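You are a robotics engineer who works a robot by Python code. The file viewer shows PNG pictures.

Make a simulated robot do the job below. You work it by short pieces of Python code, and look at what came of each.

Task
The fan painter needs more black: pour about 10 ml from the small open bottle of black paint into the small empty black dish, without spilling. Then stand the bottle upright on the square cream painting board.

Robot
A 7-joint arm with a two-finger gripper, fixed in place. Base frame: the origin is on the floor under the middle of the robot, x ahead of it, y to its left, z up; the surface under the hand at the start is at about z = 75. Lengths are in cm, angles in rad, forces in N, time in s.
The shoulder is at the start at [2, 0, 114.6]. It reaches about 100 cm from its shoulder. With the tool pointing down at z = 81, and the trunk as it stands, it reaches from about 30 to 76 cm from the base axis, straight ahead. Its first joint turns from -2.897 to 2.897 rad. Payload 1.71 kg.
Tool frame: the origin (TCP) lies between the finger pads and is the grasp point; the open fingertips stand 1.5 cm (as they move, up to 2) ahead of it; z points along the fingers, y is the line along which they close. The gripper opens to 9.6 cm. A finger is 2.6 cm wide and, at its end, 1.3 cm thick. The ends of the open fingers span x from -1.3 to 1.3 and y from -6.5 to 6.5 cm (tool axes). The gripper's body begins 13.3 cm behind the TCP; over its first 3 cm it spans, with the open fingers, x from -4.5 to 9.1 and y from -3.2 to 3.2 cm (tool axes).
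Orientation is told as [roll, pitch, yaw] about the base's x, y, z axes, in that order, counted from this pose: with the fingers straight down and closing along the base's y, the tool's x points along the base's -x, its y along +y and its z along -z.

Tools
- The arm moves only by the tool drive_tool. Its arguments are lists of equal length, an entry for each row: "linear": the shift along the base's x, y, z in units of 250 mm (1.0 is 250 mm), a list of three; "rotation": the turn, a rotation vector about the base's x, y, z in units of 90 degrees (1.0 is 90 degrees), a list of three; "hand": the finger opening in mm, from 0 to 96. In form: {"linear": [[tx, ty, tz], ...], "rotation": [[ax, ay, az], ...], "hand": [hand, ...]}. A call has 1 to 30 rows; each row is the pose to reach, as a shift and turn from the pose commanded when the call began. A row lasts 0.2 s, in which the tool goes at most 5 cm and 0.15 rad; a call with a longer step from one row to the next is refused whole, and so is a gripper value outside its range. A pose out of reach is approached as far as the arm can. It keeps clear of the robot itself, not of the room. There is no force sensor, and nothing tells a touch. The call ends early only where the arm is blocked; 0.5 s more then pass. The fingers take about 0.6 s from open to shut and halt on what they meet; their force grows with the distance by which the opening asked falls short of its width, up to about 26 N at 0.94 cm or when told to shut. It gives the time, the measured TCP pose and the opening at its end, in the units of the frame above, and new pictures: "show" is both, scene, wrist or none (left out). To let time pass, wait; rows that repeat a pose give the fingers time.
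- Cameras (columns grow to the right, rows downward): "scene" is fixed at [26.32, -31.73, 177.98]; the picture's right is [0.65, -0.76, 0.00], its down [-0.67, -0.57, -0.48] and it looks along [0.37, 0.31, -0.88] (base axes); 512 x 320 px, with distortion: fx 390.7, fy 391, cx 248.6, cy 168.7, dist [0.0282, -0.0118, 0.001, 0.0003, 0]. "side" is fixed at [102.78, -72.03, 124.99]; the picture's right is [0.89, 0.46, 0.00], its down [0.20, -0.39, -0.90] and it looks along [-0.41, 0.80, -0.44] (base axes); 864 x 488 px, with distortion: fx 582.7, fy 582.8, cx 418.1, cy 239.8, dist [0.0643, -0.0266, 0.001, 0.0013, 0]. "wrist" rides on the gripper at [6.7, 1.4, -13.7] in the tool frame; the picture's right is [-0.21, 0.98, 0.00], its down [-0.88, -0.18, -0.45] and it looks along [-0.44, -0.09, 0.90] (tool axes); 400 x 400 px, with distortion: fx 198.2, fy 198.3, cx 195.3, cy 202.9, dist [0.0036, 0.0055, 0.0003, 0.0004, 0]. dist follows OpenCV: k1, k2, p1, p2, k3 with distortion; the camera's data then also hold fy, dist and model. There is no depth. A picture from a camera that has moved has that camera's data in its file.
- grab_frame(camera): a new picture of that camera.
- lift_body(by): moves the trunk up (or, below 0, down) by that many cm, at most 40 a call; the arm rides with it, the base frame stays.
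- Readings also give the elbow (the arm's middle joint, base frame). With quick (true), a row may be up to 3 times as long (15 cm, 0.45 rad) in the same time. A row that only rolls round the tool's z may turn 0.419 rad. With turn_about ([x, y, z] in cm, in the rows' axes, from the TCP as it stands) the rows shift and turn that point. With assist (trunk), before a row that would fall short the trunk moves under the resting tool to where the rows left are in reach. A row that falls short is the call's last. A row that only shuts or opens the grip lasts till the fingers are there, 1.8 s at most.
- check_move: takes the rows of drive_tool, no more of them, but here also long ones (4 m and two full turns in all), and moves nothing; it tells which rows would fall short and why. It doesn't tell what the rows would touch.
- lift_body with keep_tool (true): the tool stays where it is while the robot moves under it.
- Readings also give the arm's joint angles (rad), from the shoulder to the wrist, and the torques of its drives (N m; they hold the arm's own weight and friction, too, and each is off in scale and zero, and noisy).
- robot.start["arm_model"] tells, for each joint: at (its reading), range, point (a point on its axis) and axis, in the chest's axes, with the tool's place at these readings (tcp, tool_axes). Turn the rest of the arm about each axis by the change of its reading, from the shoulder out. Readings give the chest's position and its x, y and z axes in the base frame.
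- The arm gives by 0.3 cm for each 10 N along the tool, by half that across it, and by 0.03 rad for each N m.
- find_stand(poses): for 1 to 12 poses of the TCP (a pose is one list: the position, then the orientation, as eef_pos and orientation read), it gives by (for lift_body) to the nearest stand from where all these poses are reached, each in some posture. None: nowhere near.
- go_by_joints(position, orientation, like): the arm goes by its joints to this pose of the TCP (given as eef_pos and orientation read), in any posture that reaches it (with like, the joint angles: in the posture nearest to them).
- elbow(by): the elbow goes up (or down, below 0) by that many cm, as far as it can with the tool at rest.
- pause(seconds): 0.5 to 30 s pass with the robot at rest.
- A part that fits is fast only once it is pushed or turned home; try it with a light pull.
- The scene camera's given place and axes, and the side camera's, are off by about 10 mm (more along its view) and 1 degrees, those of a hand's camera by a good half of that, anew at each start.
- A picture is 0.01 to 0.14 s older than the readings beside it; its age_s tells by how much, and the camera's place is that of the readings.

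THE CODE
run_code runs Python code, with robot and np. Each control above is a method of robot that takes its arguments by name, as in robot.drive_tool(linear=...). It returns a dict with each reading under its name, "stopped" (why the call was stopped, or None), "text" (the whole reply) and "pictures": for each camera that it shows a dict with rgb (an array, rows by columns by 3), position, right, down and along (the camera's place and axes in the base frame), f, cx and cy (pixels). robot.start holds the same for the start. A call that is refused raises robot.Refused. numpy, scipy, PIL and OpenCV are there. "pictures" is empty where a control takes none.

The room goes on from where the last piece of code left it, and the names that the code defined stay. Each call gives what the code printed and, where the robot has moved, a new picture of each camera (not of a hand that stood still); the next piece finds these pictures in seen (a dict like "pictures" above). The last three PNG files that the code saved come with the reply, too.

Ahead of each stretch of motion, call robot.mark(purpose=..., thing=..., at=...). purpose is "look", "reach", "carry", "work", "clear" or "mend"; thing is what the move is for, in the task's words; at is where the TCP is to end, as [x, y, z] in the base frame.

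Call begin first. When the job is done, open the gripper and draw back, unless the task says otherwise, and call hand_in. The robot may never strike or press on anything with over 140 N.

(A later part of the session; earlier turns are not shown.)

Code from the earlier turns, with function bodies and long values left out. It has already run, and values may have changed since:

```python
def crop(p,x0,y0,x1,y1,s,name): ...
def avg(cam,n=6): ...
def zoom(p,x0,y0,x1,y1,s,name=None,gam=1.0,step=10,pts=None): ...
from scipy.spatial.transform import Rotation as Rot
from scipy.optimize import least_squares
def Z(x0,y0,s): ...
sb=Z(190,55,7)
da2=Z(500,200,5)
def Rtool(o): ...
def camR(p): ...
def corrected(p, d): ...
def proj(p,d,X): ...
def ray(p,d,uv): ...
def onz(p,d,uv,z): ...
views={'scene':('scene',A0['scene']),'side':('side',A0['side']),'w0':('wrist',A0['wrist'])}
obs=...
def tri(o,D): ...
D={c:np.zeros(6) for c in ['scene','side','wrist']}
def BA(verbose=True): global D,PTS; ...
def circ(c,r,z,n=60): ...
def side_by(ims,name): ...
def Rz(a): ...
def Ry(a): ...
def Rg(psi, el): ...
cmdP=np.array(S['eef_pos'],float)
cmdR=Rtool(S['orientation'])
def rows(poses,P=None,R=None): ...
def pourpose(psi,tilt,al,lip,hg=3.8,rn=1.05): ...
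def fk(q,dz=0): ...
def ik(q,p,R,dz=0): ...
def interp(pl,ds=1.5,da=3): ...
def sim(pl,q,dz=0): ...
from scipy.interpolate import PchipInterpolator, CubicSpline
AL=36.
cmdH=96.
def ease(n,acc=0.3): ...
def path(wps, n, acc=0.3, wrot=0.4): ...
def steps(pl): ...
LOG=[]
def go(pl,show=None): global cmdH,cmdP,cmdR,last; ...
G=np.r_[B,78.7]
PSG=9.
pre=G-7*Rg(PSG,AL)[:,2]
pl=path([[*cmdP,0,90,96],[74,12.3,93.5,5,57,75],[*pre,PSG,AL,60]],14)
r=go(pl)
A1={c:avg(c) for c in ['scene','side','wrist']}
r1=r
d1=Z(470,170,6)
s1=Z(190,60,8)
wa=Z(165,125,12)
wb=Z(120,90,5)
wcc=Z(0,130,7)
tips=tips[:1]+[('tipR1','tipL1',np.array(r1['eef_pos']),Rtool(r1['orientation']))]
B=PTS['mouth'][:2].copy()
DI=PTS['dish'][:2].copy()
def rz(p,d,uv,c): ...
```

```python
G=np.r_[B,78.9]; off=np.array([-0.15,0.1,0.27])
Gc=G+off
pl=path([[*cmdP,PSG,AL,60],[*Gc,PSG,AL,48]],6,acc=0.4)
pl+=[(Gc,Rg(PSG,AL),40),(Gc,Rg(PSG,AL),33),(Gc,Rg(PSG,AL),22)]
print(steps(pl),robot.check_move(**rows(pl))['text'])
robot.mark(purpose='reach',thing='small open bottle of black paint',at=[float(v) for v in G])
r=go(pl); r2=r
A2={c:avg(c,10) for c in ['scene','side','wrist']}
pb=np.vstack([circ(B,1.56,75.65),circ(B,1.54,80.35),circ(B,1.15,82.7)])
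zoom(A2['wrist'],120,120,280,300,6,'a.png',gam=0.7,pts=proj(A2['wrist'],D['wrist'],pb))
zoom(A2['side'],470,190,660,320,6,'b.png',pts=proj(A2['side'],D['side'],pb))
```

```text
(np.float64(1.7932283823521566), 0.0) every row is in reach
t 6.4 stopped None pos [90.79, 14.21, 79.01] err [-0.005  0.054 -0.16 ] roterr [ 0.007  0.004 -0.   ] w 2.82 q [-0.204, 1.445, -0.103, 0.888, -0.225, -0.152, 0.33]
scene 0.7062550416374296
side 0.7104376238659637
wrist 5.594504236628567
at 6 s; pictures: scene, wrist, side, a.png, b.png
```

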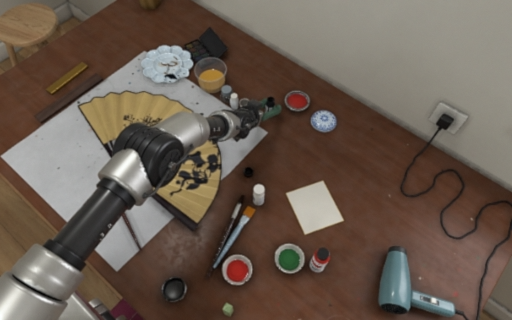

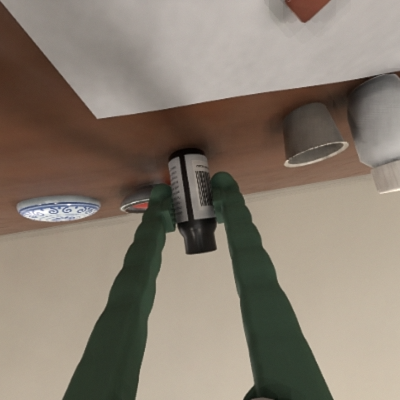

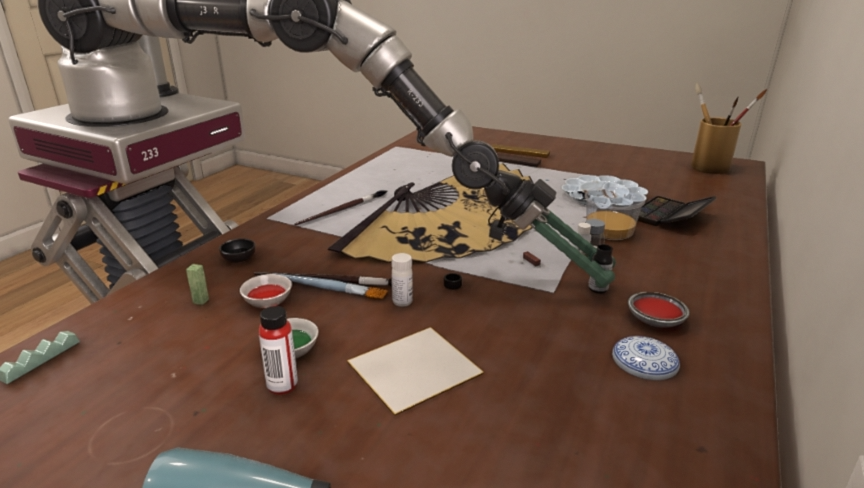

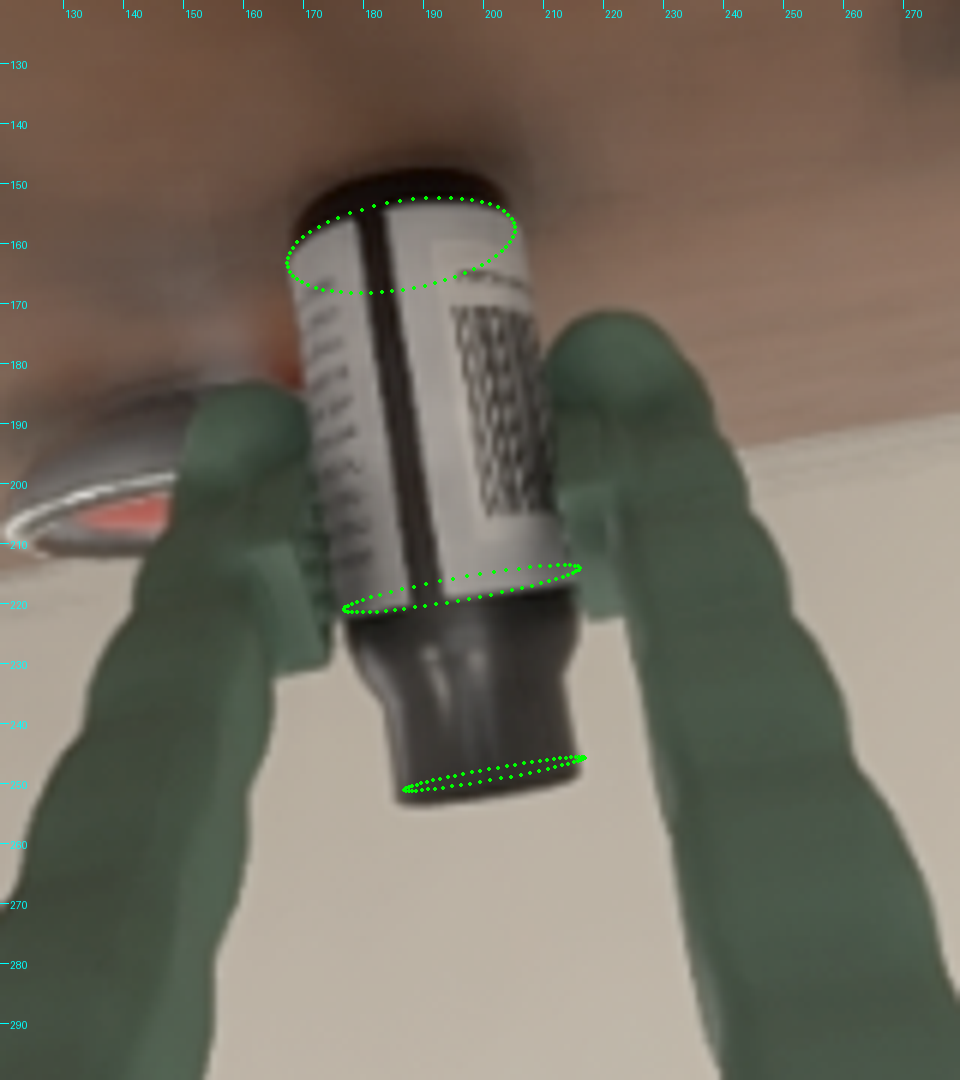

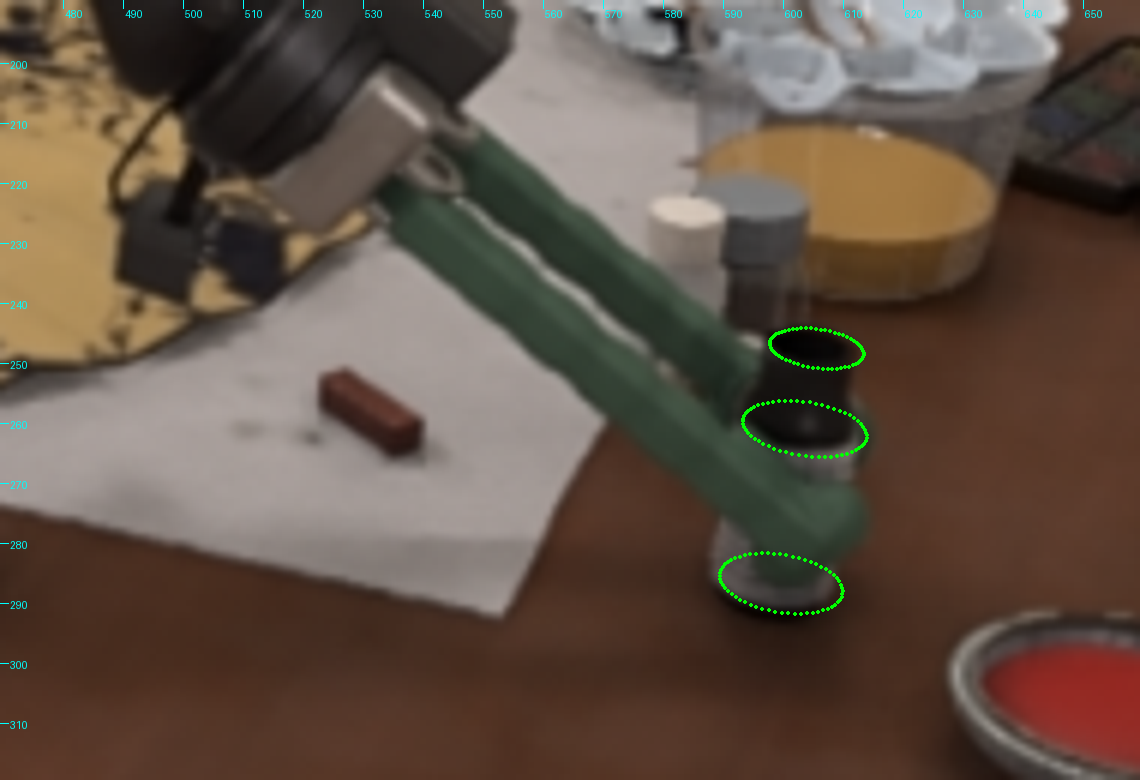

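```python
def Vtilt(th,wall=0.1,head=0.0):
    zs=np.linspace(0.15,7.45,600); ro=np.interp(zs,[0,0.3,5.05,5.6,5.97,6.2,7.45],[1.4,1.55,1.54,1.42,1.26,1.15,1.15]); r=ro-wall
    t=np.radians(th); lev=7.45*np.cos(t)-r[-1]*np.sin(t)+head
    x=(zs*np.cos(t)-lev)/np.sin(t); a=np.clip(x/r,-1,1)
    return np.trapezoid(r*r*(np.arccos(a)-a*np.sqrt(1-a*a)),zs)
for th in [10,30,40,50,55,60,64,68,70,72,74,76,78,80,82,84,86,88,90,92,95]: print(th,*[round(Vtilt(th,w,h),1) for w,h in ((.1,0),(.06,0),(.15,0),(.1,.2))])
PSI=78.; U=np.array([np.cos(np.radians(PSI)),np.sin(np.radians(PSI)),0])
HG=3.8; RN=1.1
def lipz(t): return float(np.interp(t,[0,20,35,45,55,65,75,95],[88.5,86.3,84.3,83.0,81.7,80.6,79.9,79.6]))
LIP=np.r_[DI,0]-0.8*U
def pw(t,h=22):
    p,r=pourpose(PSI,t,AL,LIP+[0,0,lipz(t)],HG,RN); return [*p,PSI,AL+t,h]
for t in (0,20,35,45,55,65,75,85,95):
    w=pw(t); Rb=Rz(PSI)@Ry(t); P=np.array(w[:3])
    prof=np.array([P+Rb@[r,0,z-3.7] for z,r in zip(np.linspace(0,7.5,76),np.interp(np.linspace(0,7.5,76),[0,5.1,6.2,7.5],[1.56,1.56,1.15,1.15]))])
    s=(prof-np.r_[DI,0])@U; rim=np.hypot(s+3.0,prof[:,2]-77.35).min()
    print(t,np.round(w,1),'lowest above table %.1f'%(prof[:,2].min()-75.3),'gap to rim %.1f'%rim)
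wps=[[*cmdP,PSG,AL,22],[cmdP[0]-0.6,cmdP[1]-0.1,83,PSG,AL,22],[83,9,90,15,AL,22],[68,0,92,33,AL,22],[48,-4.5,91,60,AL,22],[34,-5.5,86.8,76,AL+8,22],pw(25),pw(42)]
pl=path(wps,30,acc=0.25)
print(steps(pl),robot.check_move(**rows(pl))['text'])
for p,r,h in pl: print(p.round(1),round(np.degrees(np.arccos(-r[2,2])),1),end=' | ')
```

```text
10 41.8 44.2 38.8 42.3
30 40.3 42.6 37.5 41.1
40 39.2 41.3 36.6 40.2
50 37.3 39.1 35.0 38.6
55 35.8 37.5 33.7 37.4
60 33.8 35.4 32.0 35.8
64 31.8 33.1 30.1 34.0
68 28.9 29.9 27.6 31.6
70 27.1 27.9 26.0 30.1
72 24.8 25.5 24.0 28.2
74 22.3 22.9 21.6 25.9
76 19.7 20.2 19.2 23.4
78 17.1 17.4 16.6 20.8
80 14.4 14.7 14.1 18.1
82 11.8 12.1 11.6 15.4
84 9.4 9.5 9.2 12.8
86 7.0 7.1 6.9 10.3
88 4.8 4.9 4.7 7.9
90 2.9 3.0 2.9 5.6
92 1.4 1.4 1.3 3.7
95 0.2 0.2 0.2 1.4
0 [30.5 -5.  84.7 78.  36.  22. ] lowest above table 5.7 gap to rim 4.5
20 [30.3 -6.2 83.1 78.  56.  22. ] lowest above table 3.8 gap to rim 1.7
35 [30.1 -7.  81.8 78.  71.  22. ] lowest above table 2.6 gap to rim 1.7
45 [30.  -7.3 81.1 78.  81.  22. ] lowest above table 2.1 gap to rim 2.0
55 [30.  -7.6 80.4 78.  91.  22. ] lowest above table 1.7 gap to rim 1.8
65 [ 29.9  -7.8  80.   78.  101.   22. ] lowest above table 1.7 gap to rim 1.6
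75 [ 29.9  -7.8  80.   78.  111.   22. ] lowest above table 2.2 gap to rim 1.4
85 [ 30.   -7.7  80.5  78.  121.   22. ] lowest above table 3.3 gap to rim 1.7
95 [ 30.   -7.5  81.   78.  131.   22. ] lowest above table 4.1 gap to rim 2.0
(np.float64(4.16379799108506), 0.1422760830356459) every row is in reach
[90.8 14.2 79.2] 54.0 | [90.8 14.2 79.7] 54.0 | [90.7 14.1 80.7] 54.0 | [90.3 14.1 82.5] 54.0 | [89.5 13.7 84.6] 54.0 | [87.6 12.3 87.1] 54.0 | [84.7 10.2 89.3] 54.0 | [81.9  8.2 90.3] 54.0 | [78.9  6.2 90.9] 54.0 | [75.7  4.  91.5] 54.0 | [72.5  2.1 91.8] 54.0 | [69.2  0.4 92. ] 54.0 | [65.9 -0.7 92. ] 54.0 | [62.5 -1.7 91.9] 54.0 | [59.  -2.6 91.8] 54.0 | [55.6 -3.3 91.6] 54.0 | [52.1 -4.  91.3] 54.0 | [48.6 -4.4 91.1] 54.0 | [45.  -4.8 90.6] 53.6 | [41.2 -5.  89.7] 52.1 | [37.6 -5.2 88.5] 49.8 | [34.6 -5.4 87.2] 46.9 | [32.3 -5.8 85.5] 42.0 | [30.6 -6.2 83.5] 33.9 | [30.2 -6.6 82.4] 26.5 | [30.1 -6.9 81.8] 20.3 | [30.1 -7.1 81.5] 15.8 | [30.1 -7.2 81.3] 13.2 | [30.1 -7.2 81.3] 12.2 | [30.1 -7.2 81.3] 12.0 |
at 6 s; pictures: scene, wrist, side
```

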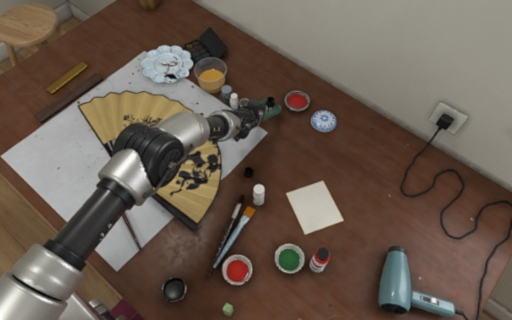

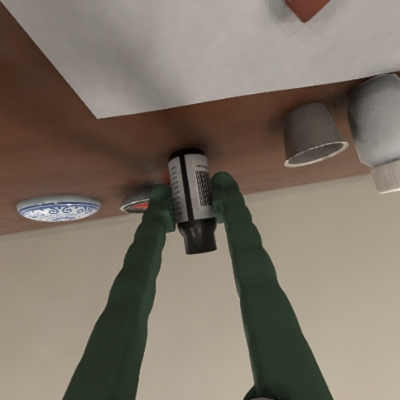

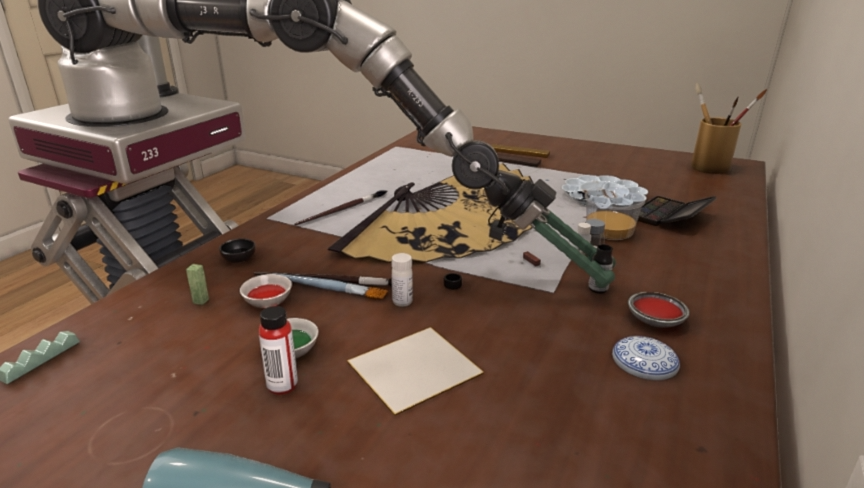

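```python
wps=[[*cmdP,PSG,AL,22],[cmdP[0]-0.6,cmdP[1]-0.1,83,PSG,AL,22],[83,9,90,15,AL,22],[68,0,92,33,AL,22],[48,-4.5,91.3,59,AL,22],[35,-5.8,89.3,75,AL+2,22],[30.8,-6.2,87.6,PSI,AL+8,22]]
pl=path(wps,28,acc=0.25)
print(steps(pl),robot.check_move(**rows(pl))['text'])
robot.mark(purpose='carry',thing='small open bottle of black paint',at=[30.8,-6.2,87.6])
r=go(pl); r3=r; print(r['text'])
A3={c:avg(c,16) for c in ['scene','side','wrist']}
pd=np.vstack([circ(DI,3.05,77.34)])
zoom(A3['wrist'],110,70,270,270,6,'a.png',gam=0.6,pts=proj(A3['wrist'],D['wrist'],pd))
zoom(A3['side'],130,130,310,290,6,'b.png',gam=0.8)
zoom(A3['scene'],110,230,250,320,8,'c.png',gam=0.8)
```

```text
(np.float64(3.969320857923829), 0.07781576962204668) every row is in reach
t 12.9 stopped None pos [30.67, -6.24, 87.45] err [-0.13 -0.04 -0.15] roterr [0.005 0.001 0.002] w 2.82 q [0.778, 0.81, -0.04, 2.393, -2.089, -0.805, -0.115]
time: 12.9
eef_pos: [30.67, -6.24, 87.45]
orientation: [0.003, -0.808, 1.361]
width: 2.82
joint angles: [0.778, 0.81, -0.04, 2.393, -2.089, -0.805, -0.115]
joint torques: [0.07, -20.33, -2.53, -2.25, -0.02, -1.1, 0.25]
elbow: [24.71, -22.62, 139.74]
joints allow a turn about the tool's z of: [3.316, -3.665]
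trunk travel left (down, up): [-22.5, 16.1]
chest position: [2.01, -0.01, 114.62]
chest axes: [[0.9999, 0.0, -0.0167], [0.0, 1.0, 0.0002], [0.0167, -0.0002, 0.9999]]
scene 0.7292208273306259
side 0.7331923901048617
wrist 5.022067012128666
at 13 s; pictures: scene, wrist, side, a.png, b.png, c.png
```

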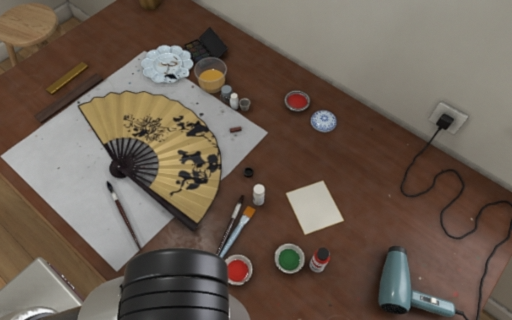

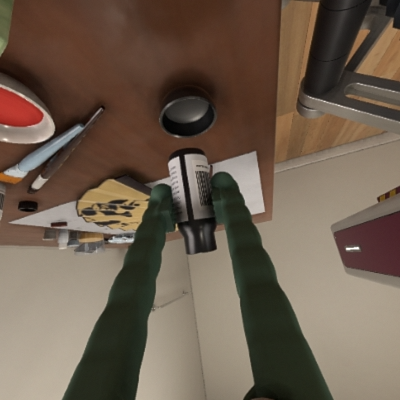

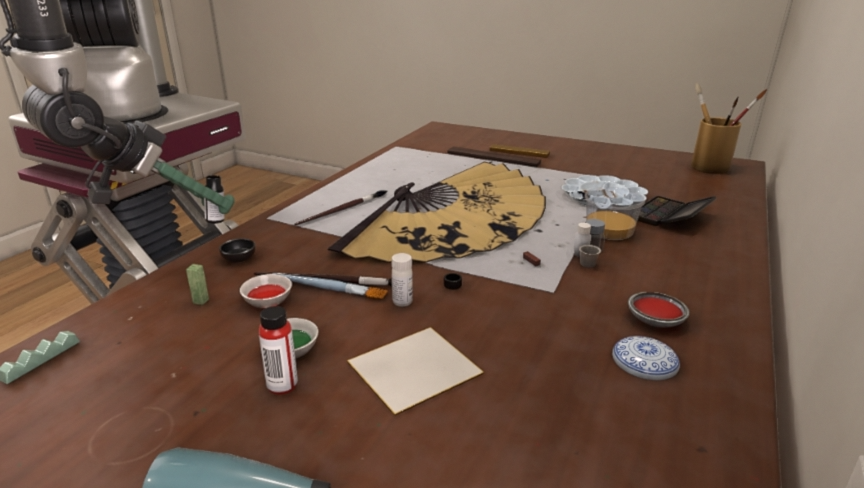

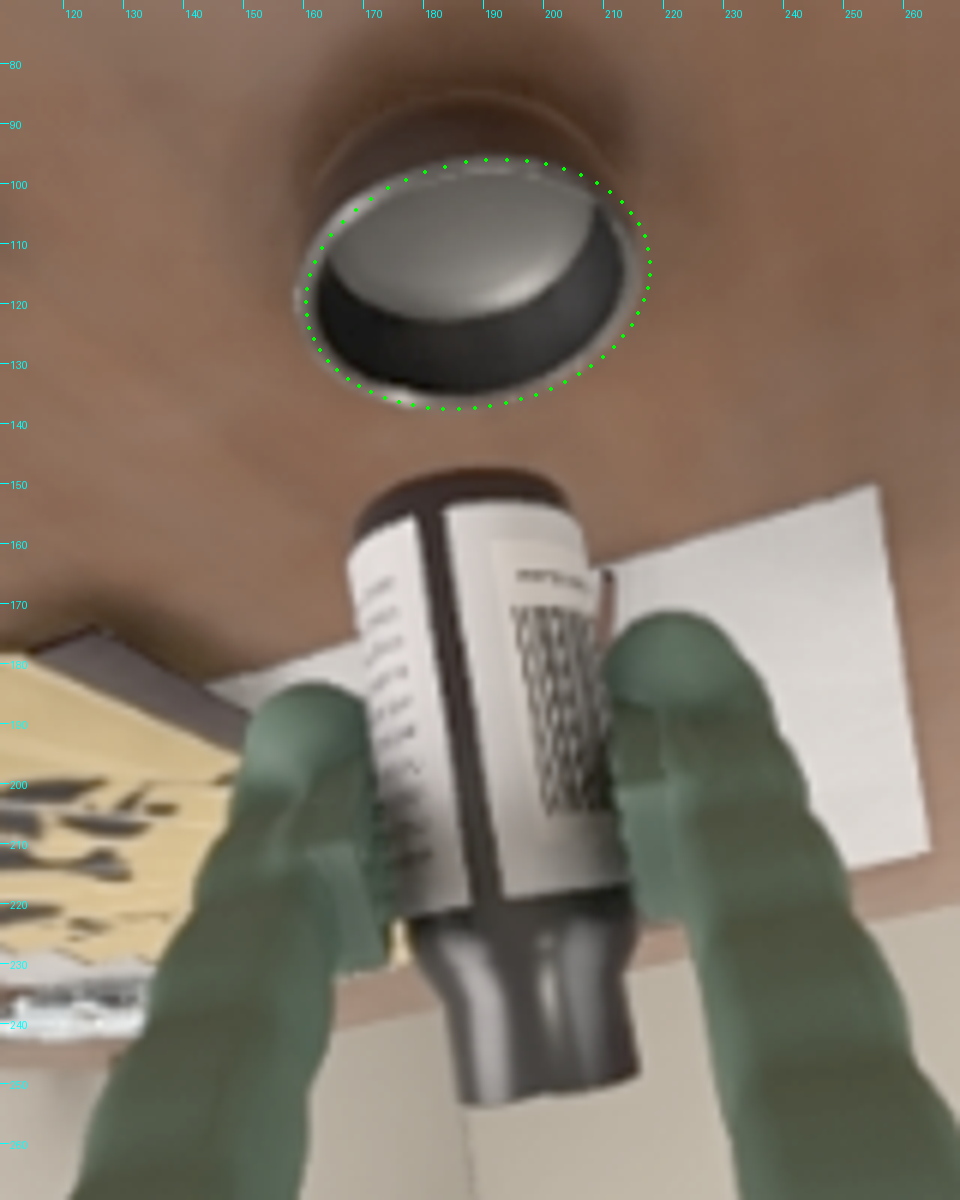

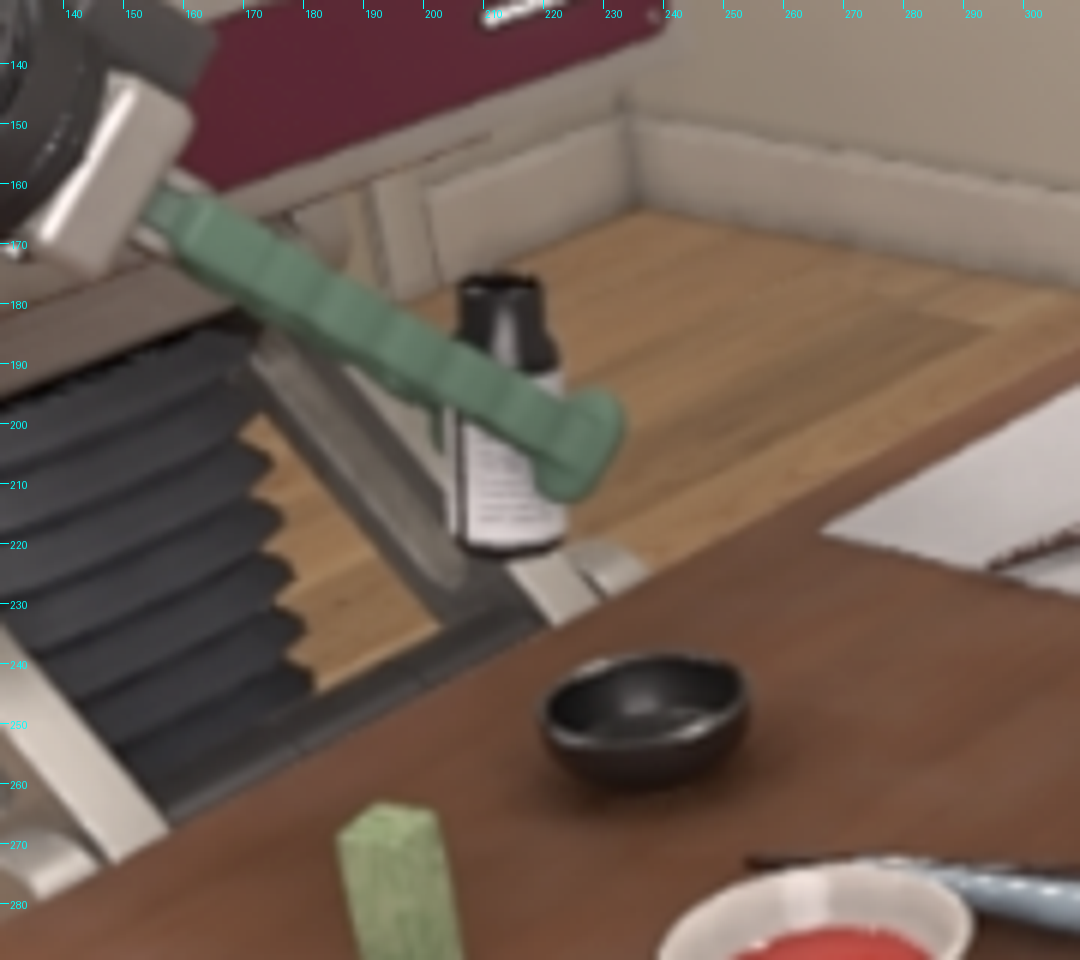

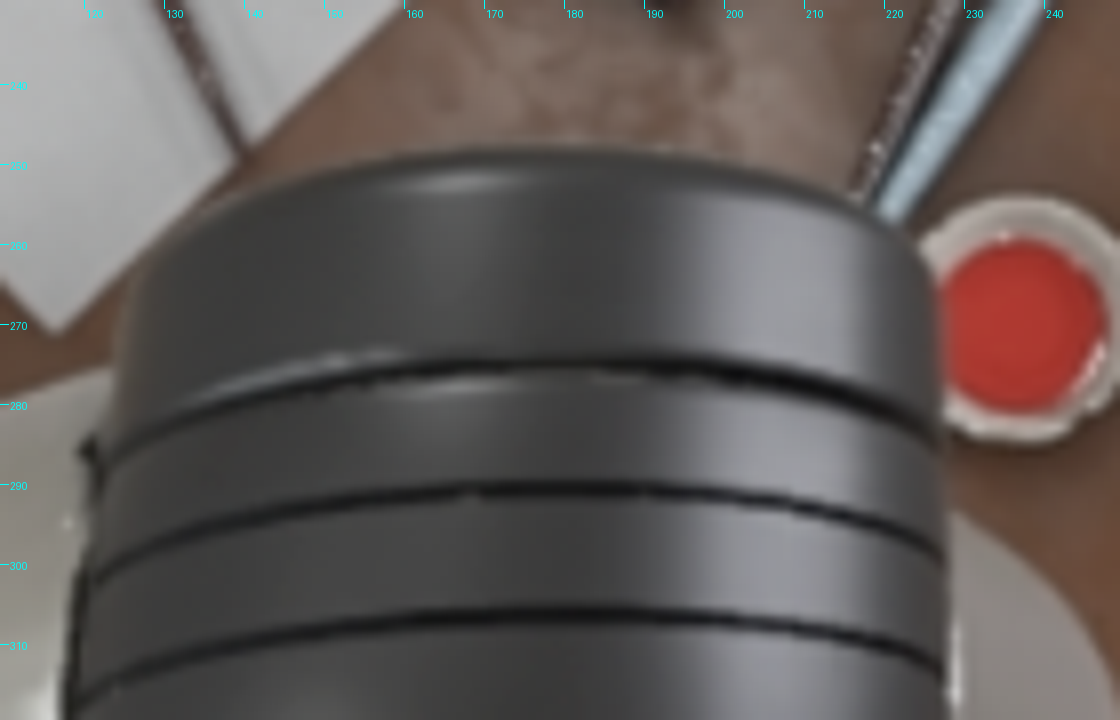

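```python
A3['wrist']=avg('wrist',40)
zoom(A3['wrist'],150,78,226,144,16,'a.png',gam=0.55,step=5)
zoom(A3['side'],210,230,265,270,20,'b.png',gam=0.55,step=5)
```

```text
wrist 4.51673692114362
at 13 s; pictures: a.png, b.png
```

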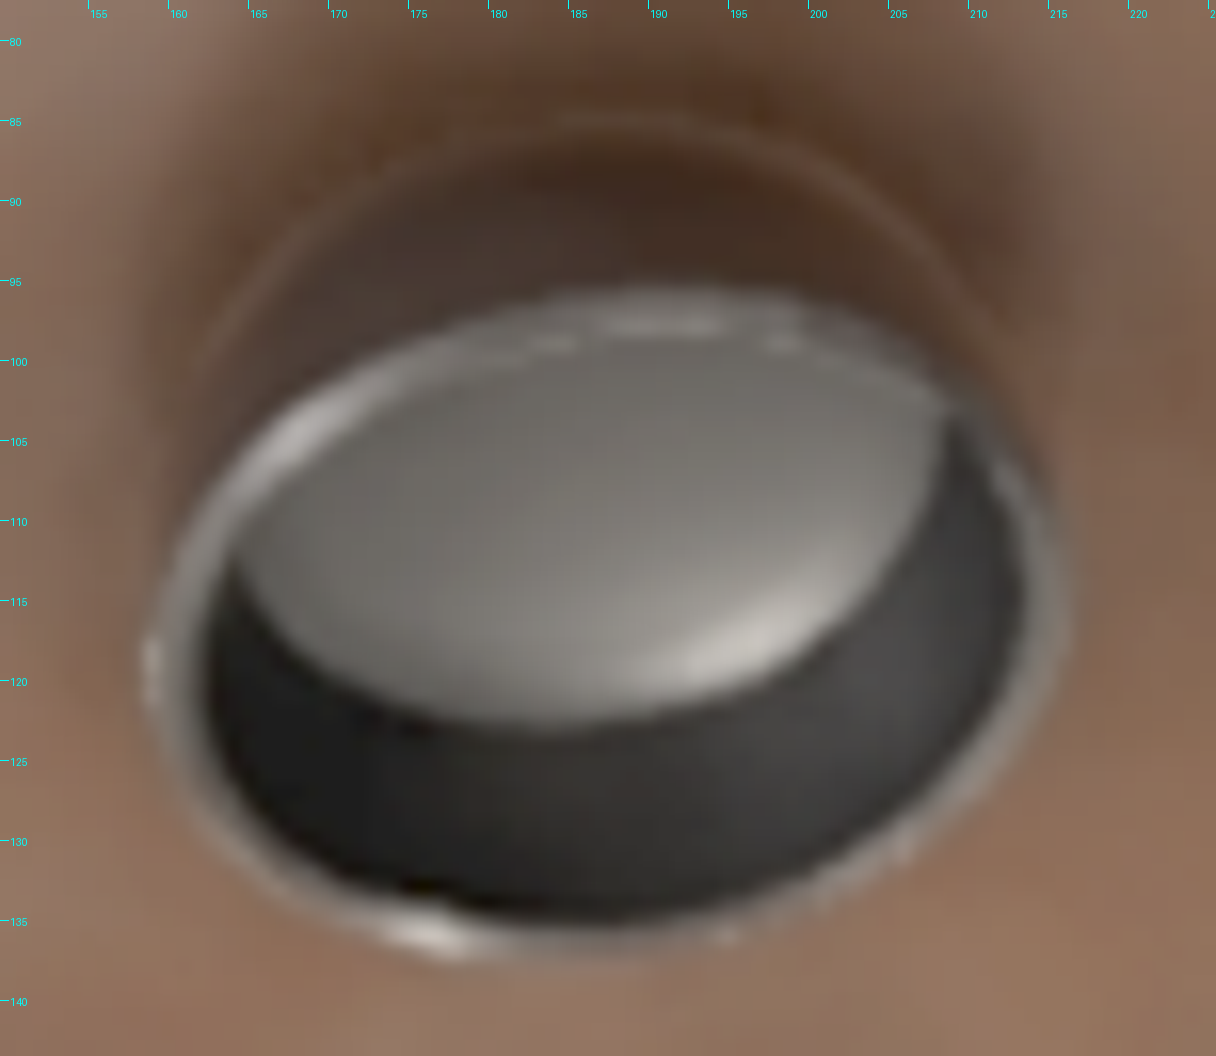

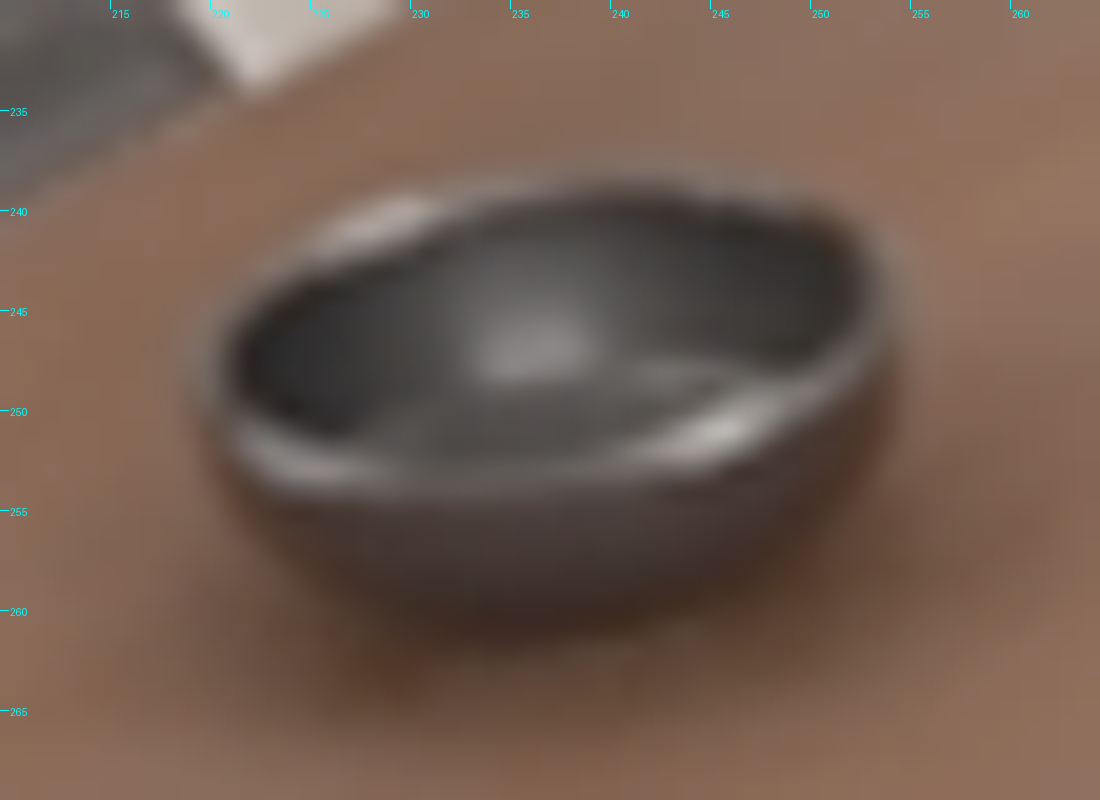

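```python
w3z=Z(150,78,16); d3=Z(210,230,20)
rim_o=[(140,665),(175,545),(260,435),(400,345),(560,295),(700,284),(830,305),(960,380),(1045,490),(1070,600),(1030,740),(930,845),(780,925),(600,962),(430,958),(280,900),(180,790)]
rim_i=[(203,660),(225,580),(230,760),(300,850),(430,905),(600,925),(750,895),(880,825),(980,730),(1025,600),(1005,500)]
crease=[(238,570),(270,622),(330,675),(420,715),(540,732),(650,716),(760,682),(850,615),(915,530),(945,440)]
crease_s=[(360,425),(420,395),(500,383),(600,368),(680,358),(750,368)]
rim_os=[(186,355),(250,260),(400,195),(640,168),(820,200),(905,290),(850,385),(700,465),(480,500),(280,482)]
def fitc(x):
    c=x[:2]; r=[]
    for pts,rad,z in ((rim_o,x[2],x[3]),(rim_i,x[4],x[3]),(crease,x[5],x[6])):
        for p in pts: r.append(np.linalg.norm(onz(A3['wrist'],D['wrist'],w3z(*p),z)[:2]-c)-rad)
    c2=c+x[7:9]
    for pts,rad,z in ((rim_os,x[2],x[3]),(crease_s,x[5],x[6])):
        for p in pts: r.append(0.3*(np.linalg.norm(onz(A3['side'],D['side'],d3(*p),z)[:2]-c2)-rad))
    r+=list(x[7:9]*0.2)+[(x[3]-77.33)*0.5]
    return r
s=least_squares(fitc,[*DI,3.05,77.3,2.8,2.4,75.9,0,0]); print(s.x,np.abs(s.fun).max()); DF=s.x.copy()
# bottle pose in the tool frame from the wrist outline
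T3=np.array(r3['eef_pos']); R3=Rtool(r3['orientation'])
zoom(A3['wrist'],155,140,230,262,10,'a.png',gam=0.7,step=5)
def bottle_pts(T,R,b):
    Rb=R@Rg(0,AL).T@Rot.from_rotvec([b[3],b[4],0]).as_matrix()
    X=np.vstack([circ([0,0],1.56,0.38),circ([0,0],1.54,5.15),circ([0,0],1.15,7.45)])+[b[0],b[1],b[2]-3.7]
    return T+X@Rb.T
pb=bottle_pts(T3,R3,[0,0,0,0,0])
zoom(A3['wrist'],155,140,230,262,10,'a.png',gam=0.7,step=5,pts=proj(A3['wrist'],D['wrist'],pb))
zoom(A3['side'],190,165,245,230,16,'b.png',gam=0.7,step=5,pts=proj(A3['side'],D['side'],pb))
```

```text
[31.043 -3.264  3.102 77.339  2.685  2.468 75.752 -0.182  0.119] 0.102418564657623
at 13 s; pictures: a.png, b.png
```

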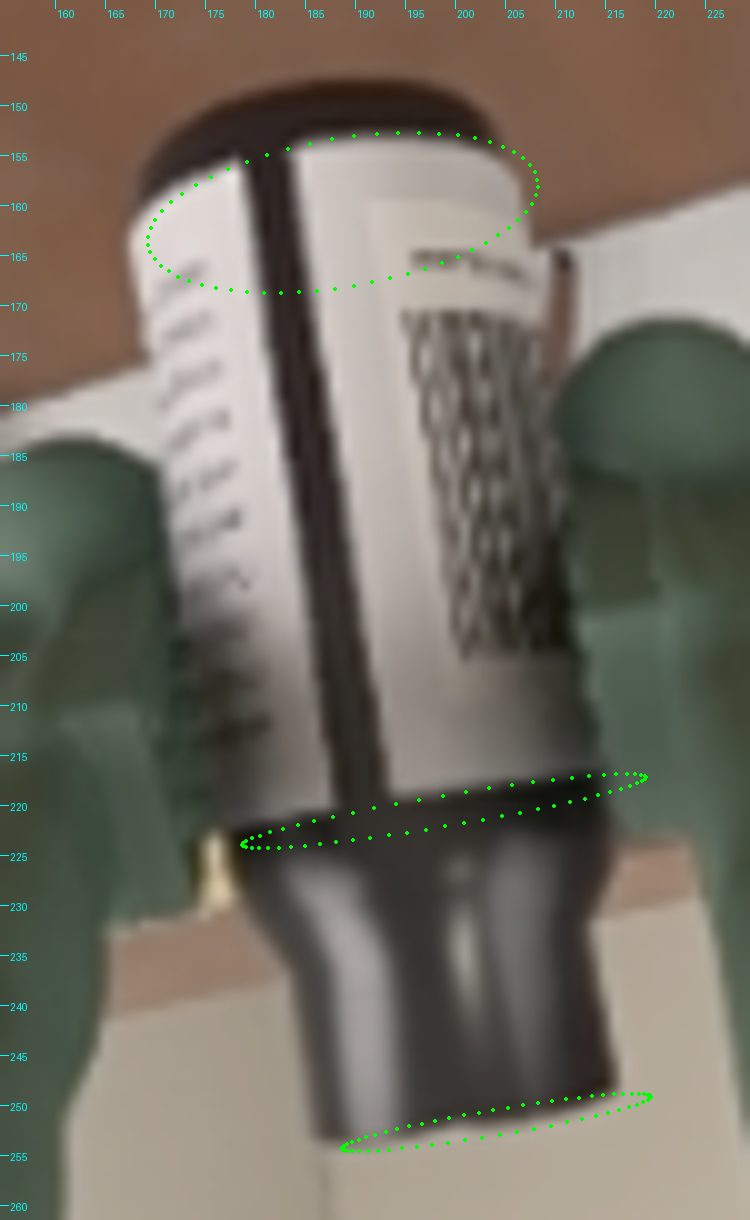

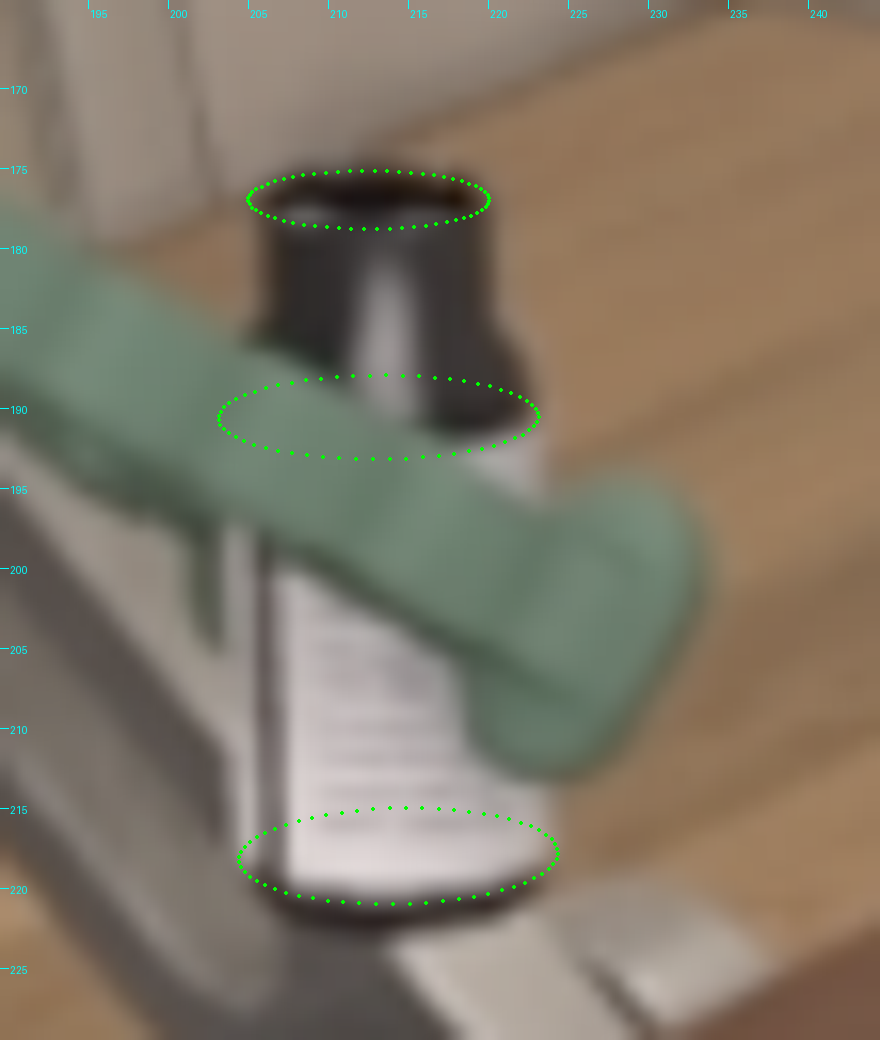

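```python
DI=np.array([31.0,-3.22]); LIP=np.r_[DI,0]-0.8*U+np.array([-0.05,0,0.15])
def lipz(t): return float(np.interp(t,[0,20,35,45,55,65,75,95],[88.5,87.3,84.6,83.0,81.6,80.5,79.8,79.5]))
def tiltpath(t0,t1,n,acc=0.4):
    return [(np.array(pw(t)[:3]),Rg(PSI,AL+t),22) for t in t0+(t1-t0)*ease(n,acc)]
wps=[[*cmdP,PSI,AL+8,22],pw(22),pw(35),pw(45),pw(52),pw(58)]
pl=path(wps,14,acc=0.4)
full=pl+[(np.array(pw(t)[:3]),Rg(PSI,AL+t),22) for t in (65,72,79,86,93,100)]
print(steps(pl),robot.check_move(**rows(full))['text'])
def tilt_of(r):
    Rb=Rtool(r['orientation'])@Rg(0,AL).T; return np.degrees(np.arccos(Rb[2,2]))
def lip_of(r):
    Rb=Rtool(r['orientation'])@Rg(0,AL).T; return np.array(r['eef_pos'])+Rb@[RN,0,3.75]
ST=[]
def dishpts(): return np.vstack([circ(DF[:2],DF[2],DF[3],40),circ(DF[:2],DF[5],DF[6],40)])
def look(r,n=16):
    fs=[robot.grab_frame(camera='side')['pictures']['side'] for _ in range(4)]
    A={'side':avg('side',4),'wrist':avg('wrist',n),'scene':avg('scene',3),'r':r,'fs':[r['pictures']['side']]+fs if r['pictures'] else fs}
    ST.append(A); print('tilt %.1f'%tilt_of(r),'lip',lip_of(r))
    return A
def show(A):
    zoom(A['wrist'],145,185,255,295,10,'a.png',gam=0.55,pts=proj(A['wrist'],D['wrist'],dishpts()))
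    side_by([zoom(f,200,205,270,270,9,gam=0.6) for f in (A['fs'][0],A['side'])],'b.png')
robot.mark(purpose='work',thing='pour black paint into the small black dish',at=[float(v) for v in pl[-1][0]])
r=go(pl,show='both'); print(r['pictures'].keys())
if 'side' not in r['pictures']: r['pictures']={}
A=look(r); show(A)
```

```text
(np.float64(1.1661321263720905), 0.10801792236185809) every row is in reach
t 16.4 stopped None pos [29.79, -7.68, 80.21] err [-0.202  0.045 -0.129] roterr [ 0.002  0.001 -0.   ] w 2.82 q [-0.126, 0.841, -0.379, 2.588, -0.696, -0.337, -0.822]
dict_keys(['scene', 'wrist'])
side 0.6159902105348584
wrist 3.9798688866892786
scene 0.5397143867381494
tilt 57.9 lip [30.575 -4.002 81.271]
at 19 s; pictures: scene, wrist, side, a.png, b.png
```

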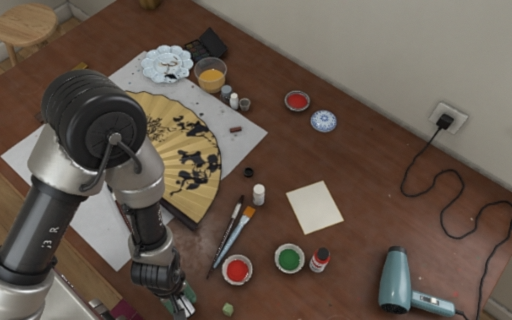

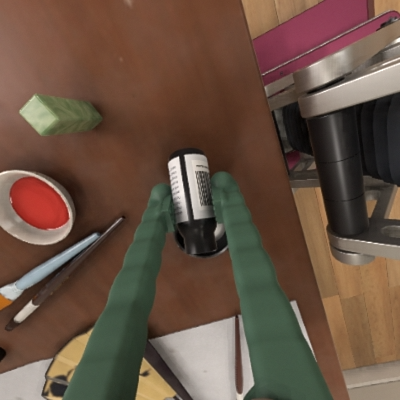

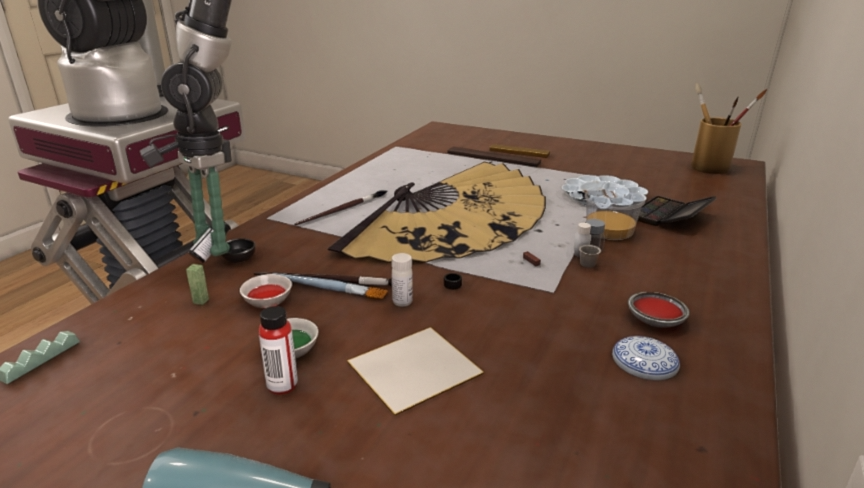

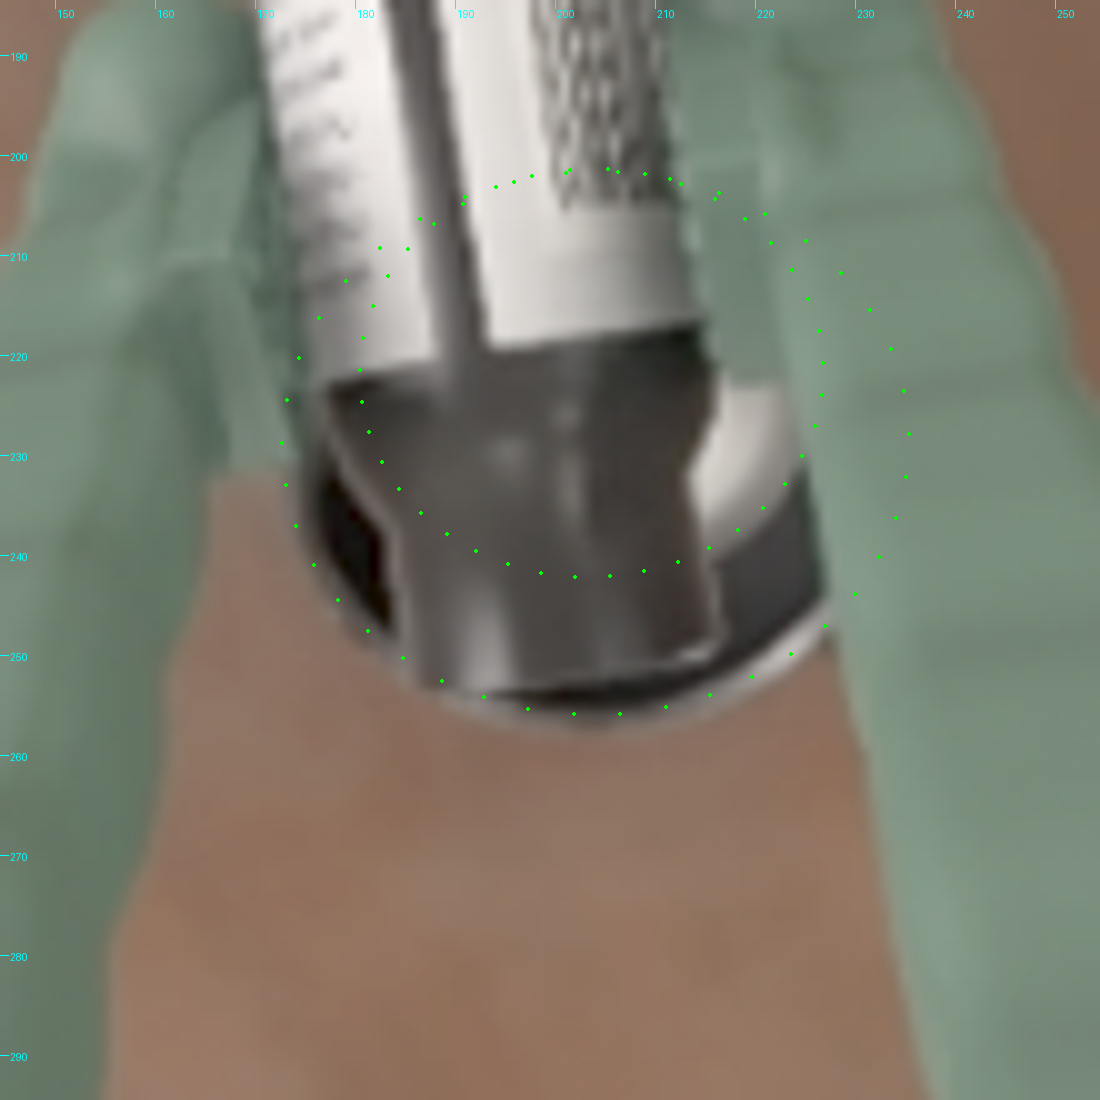

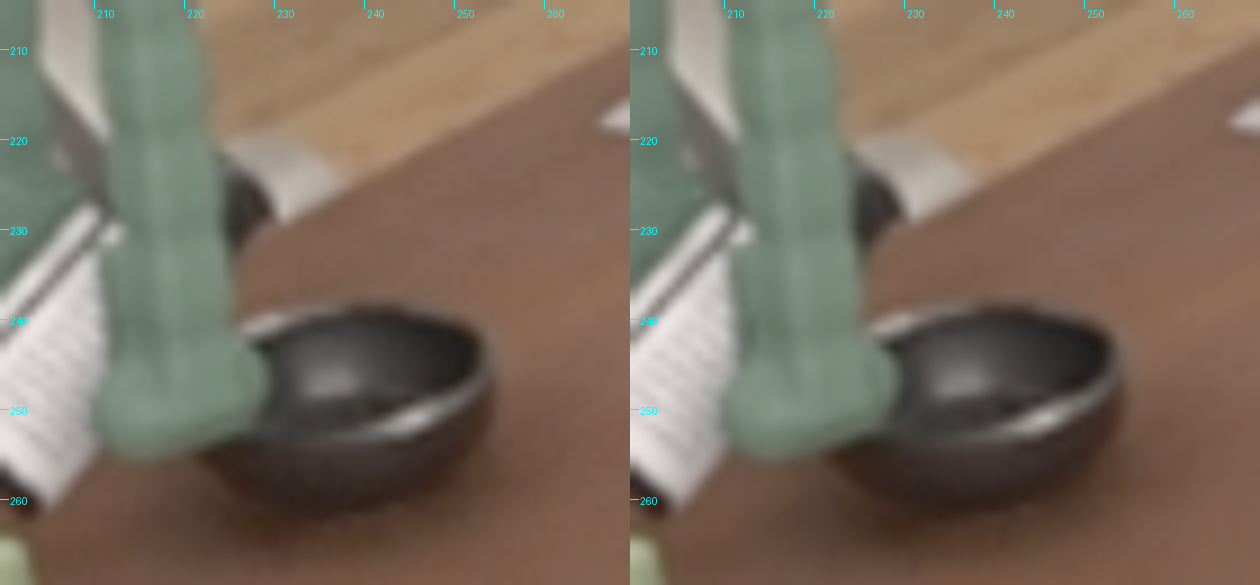

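```python
TILT=58.
def look(r,n=12):
    fs=[];fw=[]
    for _ in range(4):
        fs.append(robot.grab_frame(camera='side')['pictures']['side']); fw.append(robot.grab_frame(camera='wrist')['pictures']['wrist'])
    A={'wrist':avg('wrist',n),'side':avg('side',4),'scene':avg('scene',3),'r':r,'fs':fs,'fw':fw}
    ST.append(A); print('tilt %.1f'%tilt_of(r),'lip',lip_of(r))
    return A
def show(A):
    zoom(A['wrist'],155,200,255,290,10,'a.png',gam=0.55,pts=proj(A['wrist'],D['wrist'],dishpts()))
    side_by([zoom(f,210,215,262,268,9,gam=0.6) for f in (A['fs'][0],A['fs'][2],A['side'])],'b.png')
def step(t1,n):
    global TILT
    pl=tiltpath(TILT,t1,n,0.3)
    robot.mark(purpose='work',thing='pour black paint into the small black dish',at=[float(v) for v in pl[-1][0]])
    r=go(pl); TILT=t1
    A=look(r); show(A); return A
A=step(64,4)
```

```text
t 20.7 stopped None pos [29.87, -7.73, 80.0] err [-0.103  0.085 -0.083] roterr [-0.004  0.002 -0.004] w 2.82 q [-0.291, 0.888, -0.447, 2.58, -0.592, -0.302, -0.794]
wrist 3.680448941303649
side 0.6076052172655856
scene 0.5408891430929287
tilt 64.3 lip [30.686 -3.962 80.638]
at 24 s; pictures: scene, wrist, side, a.png, b.png
```

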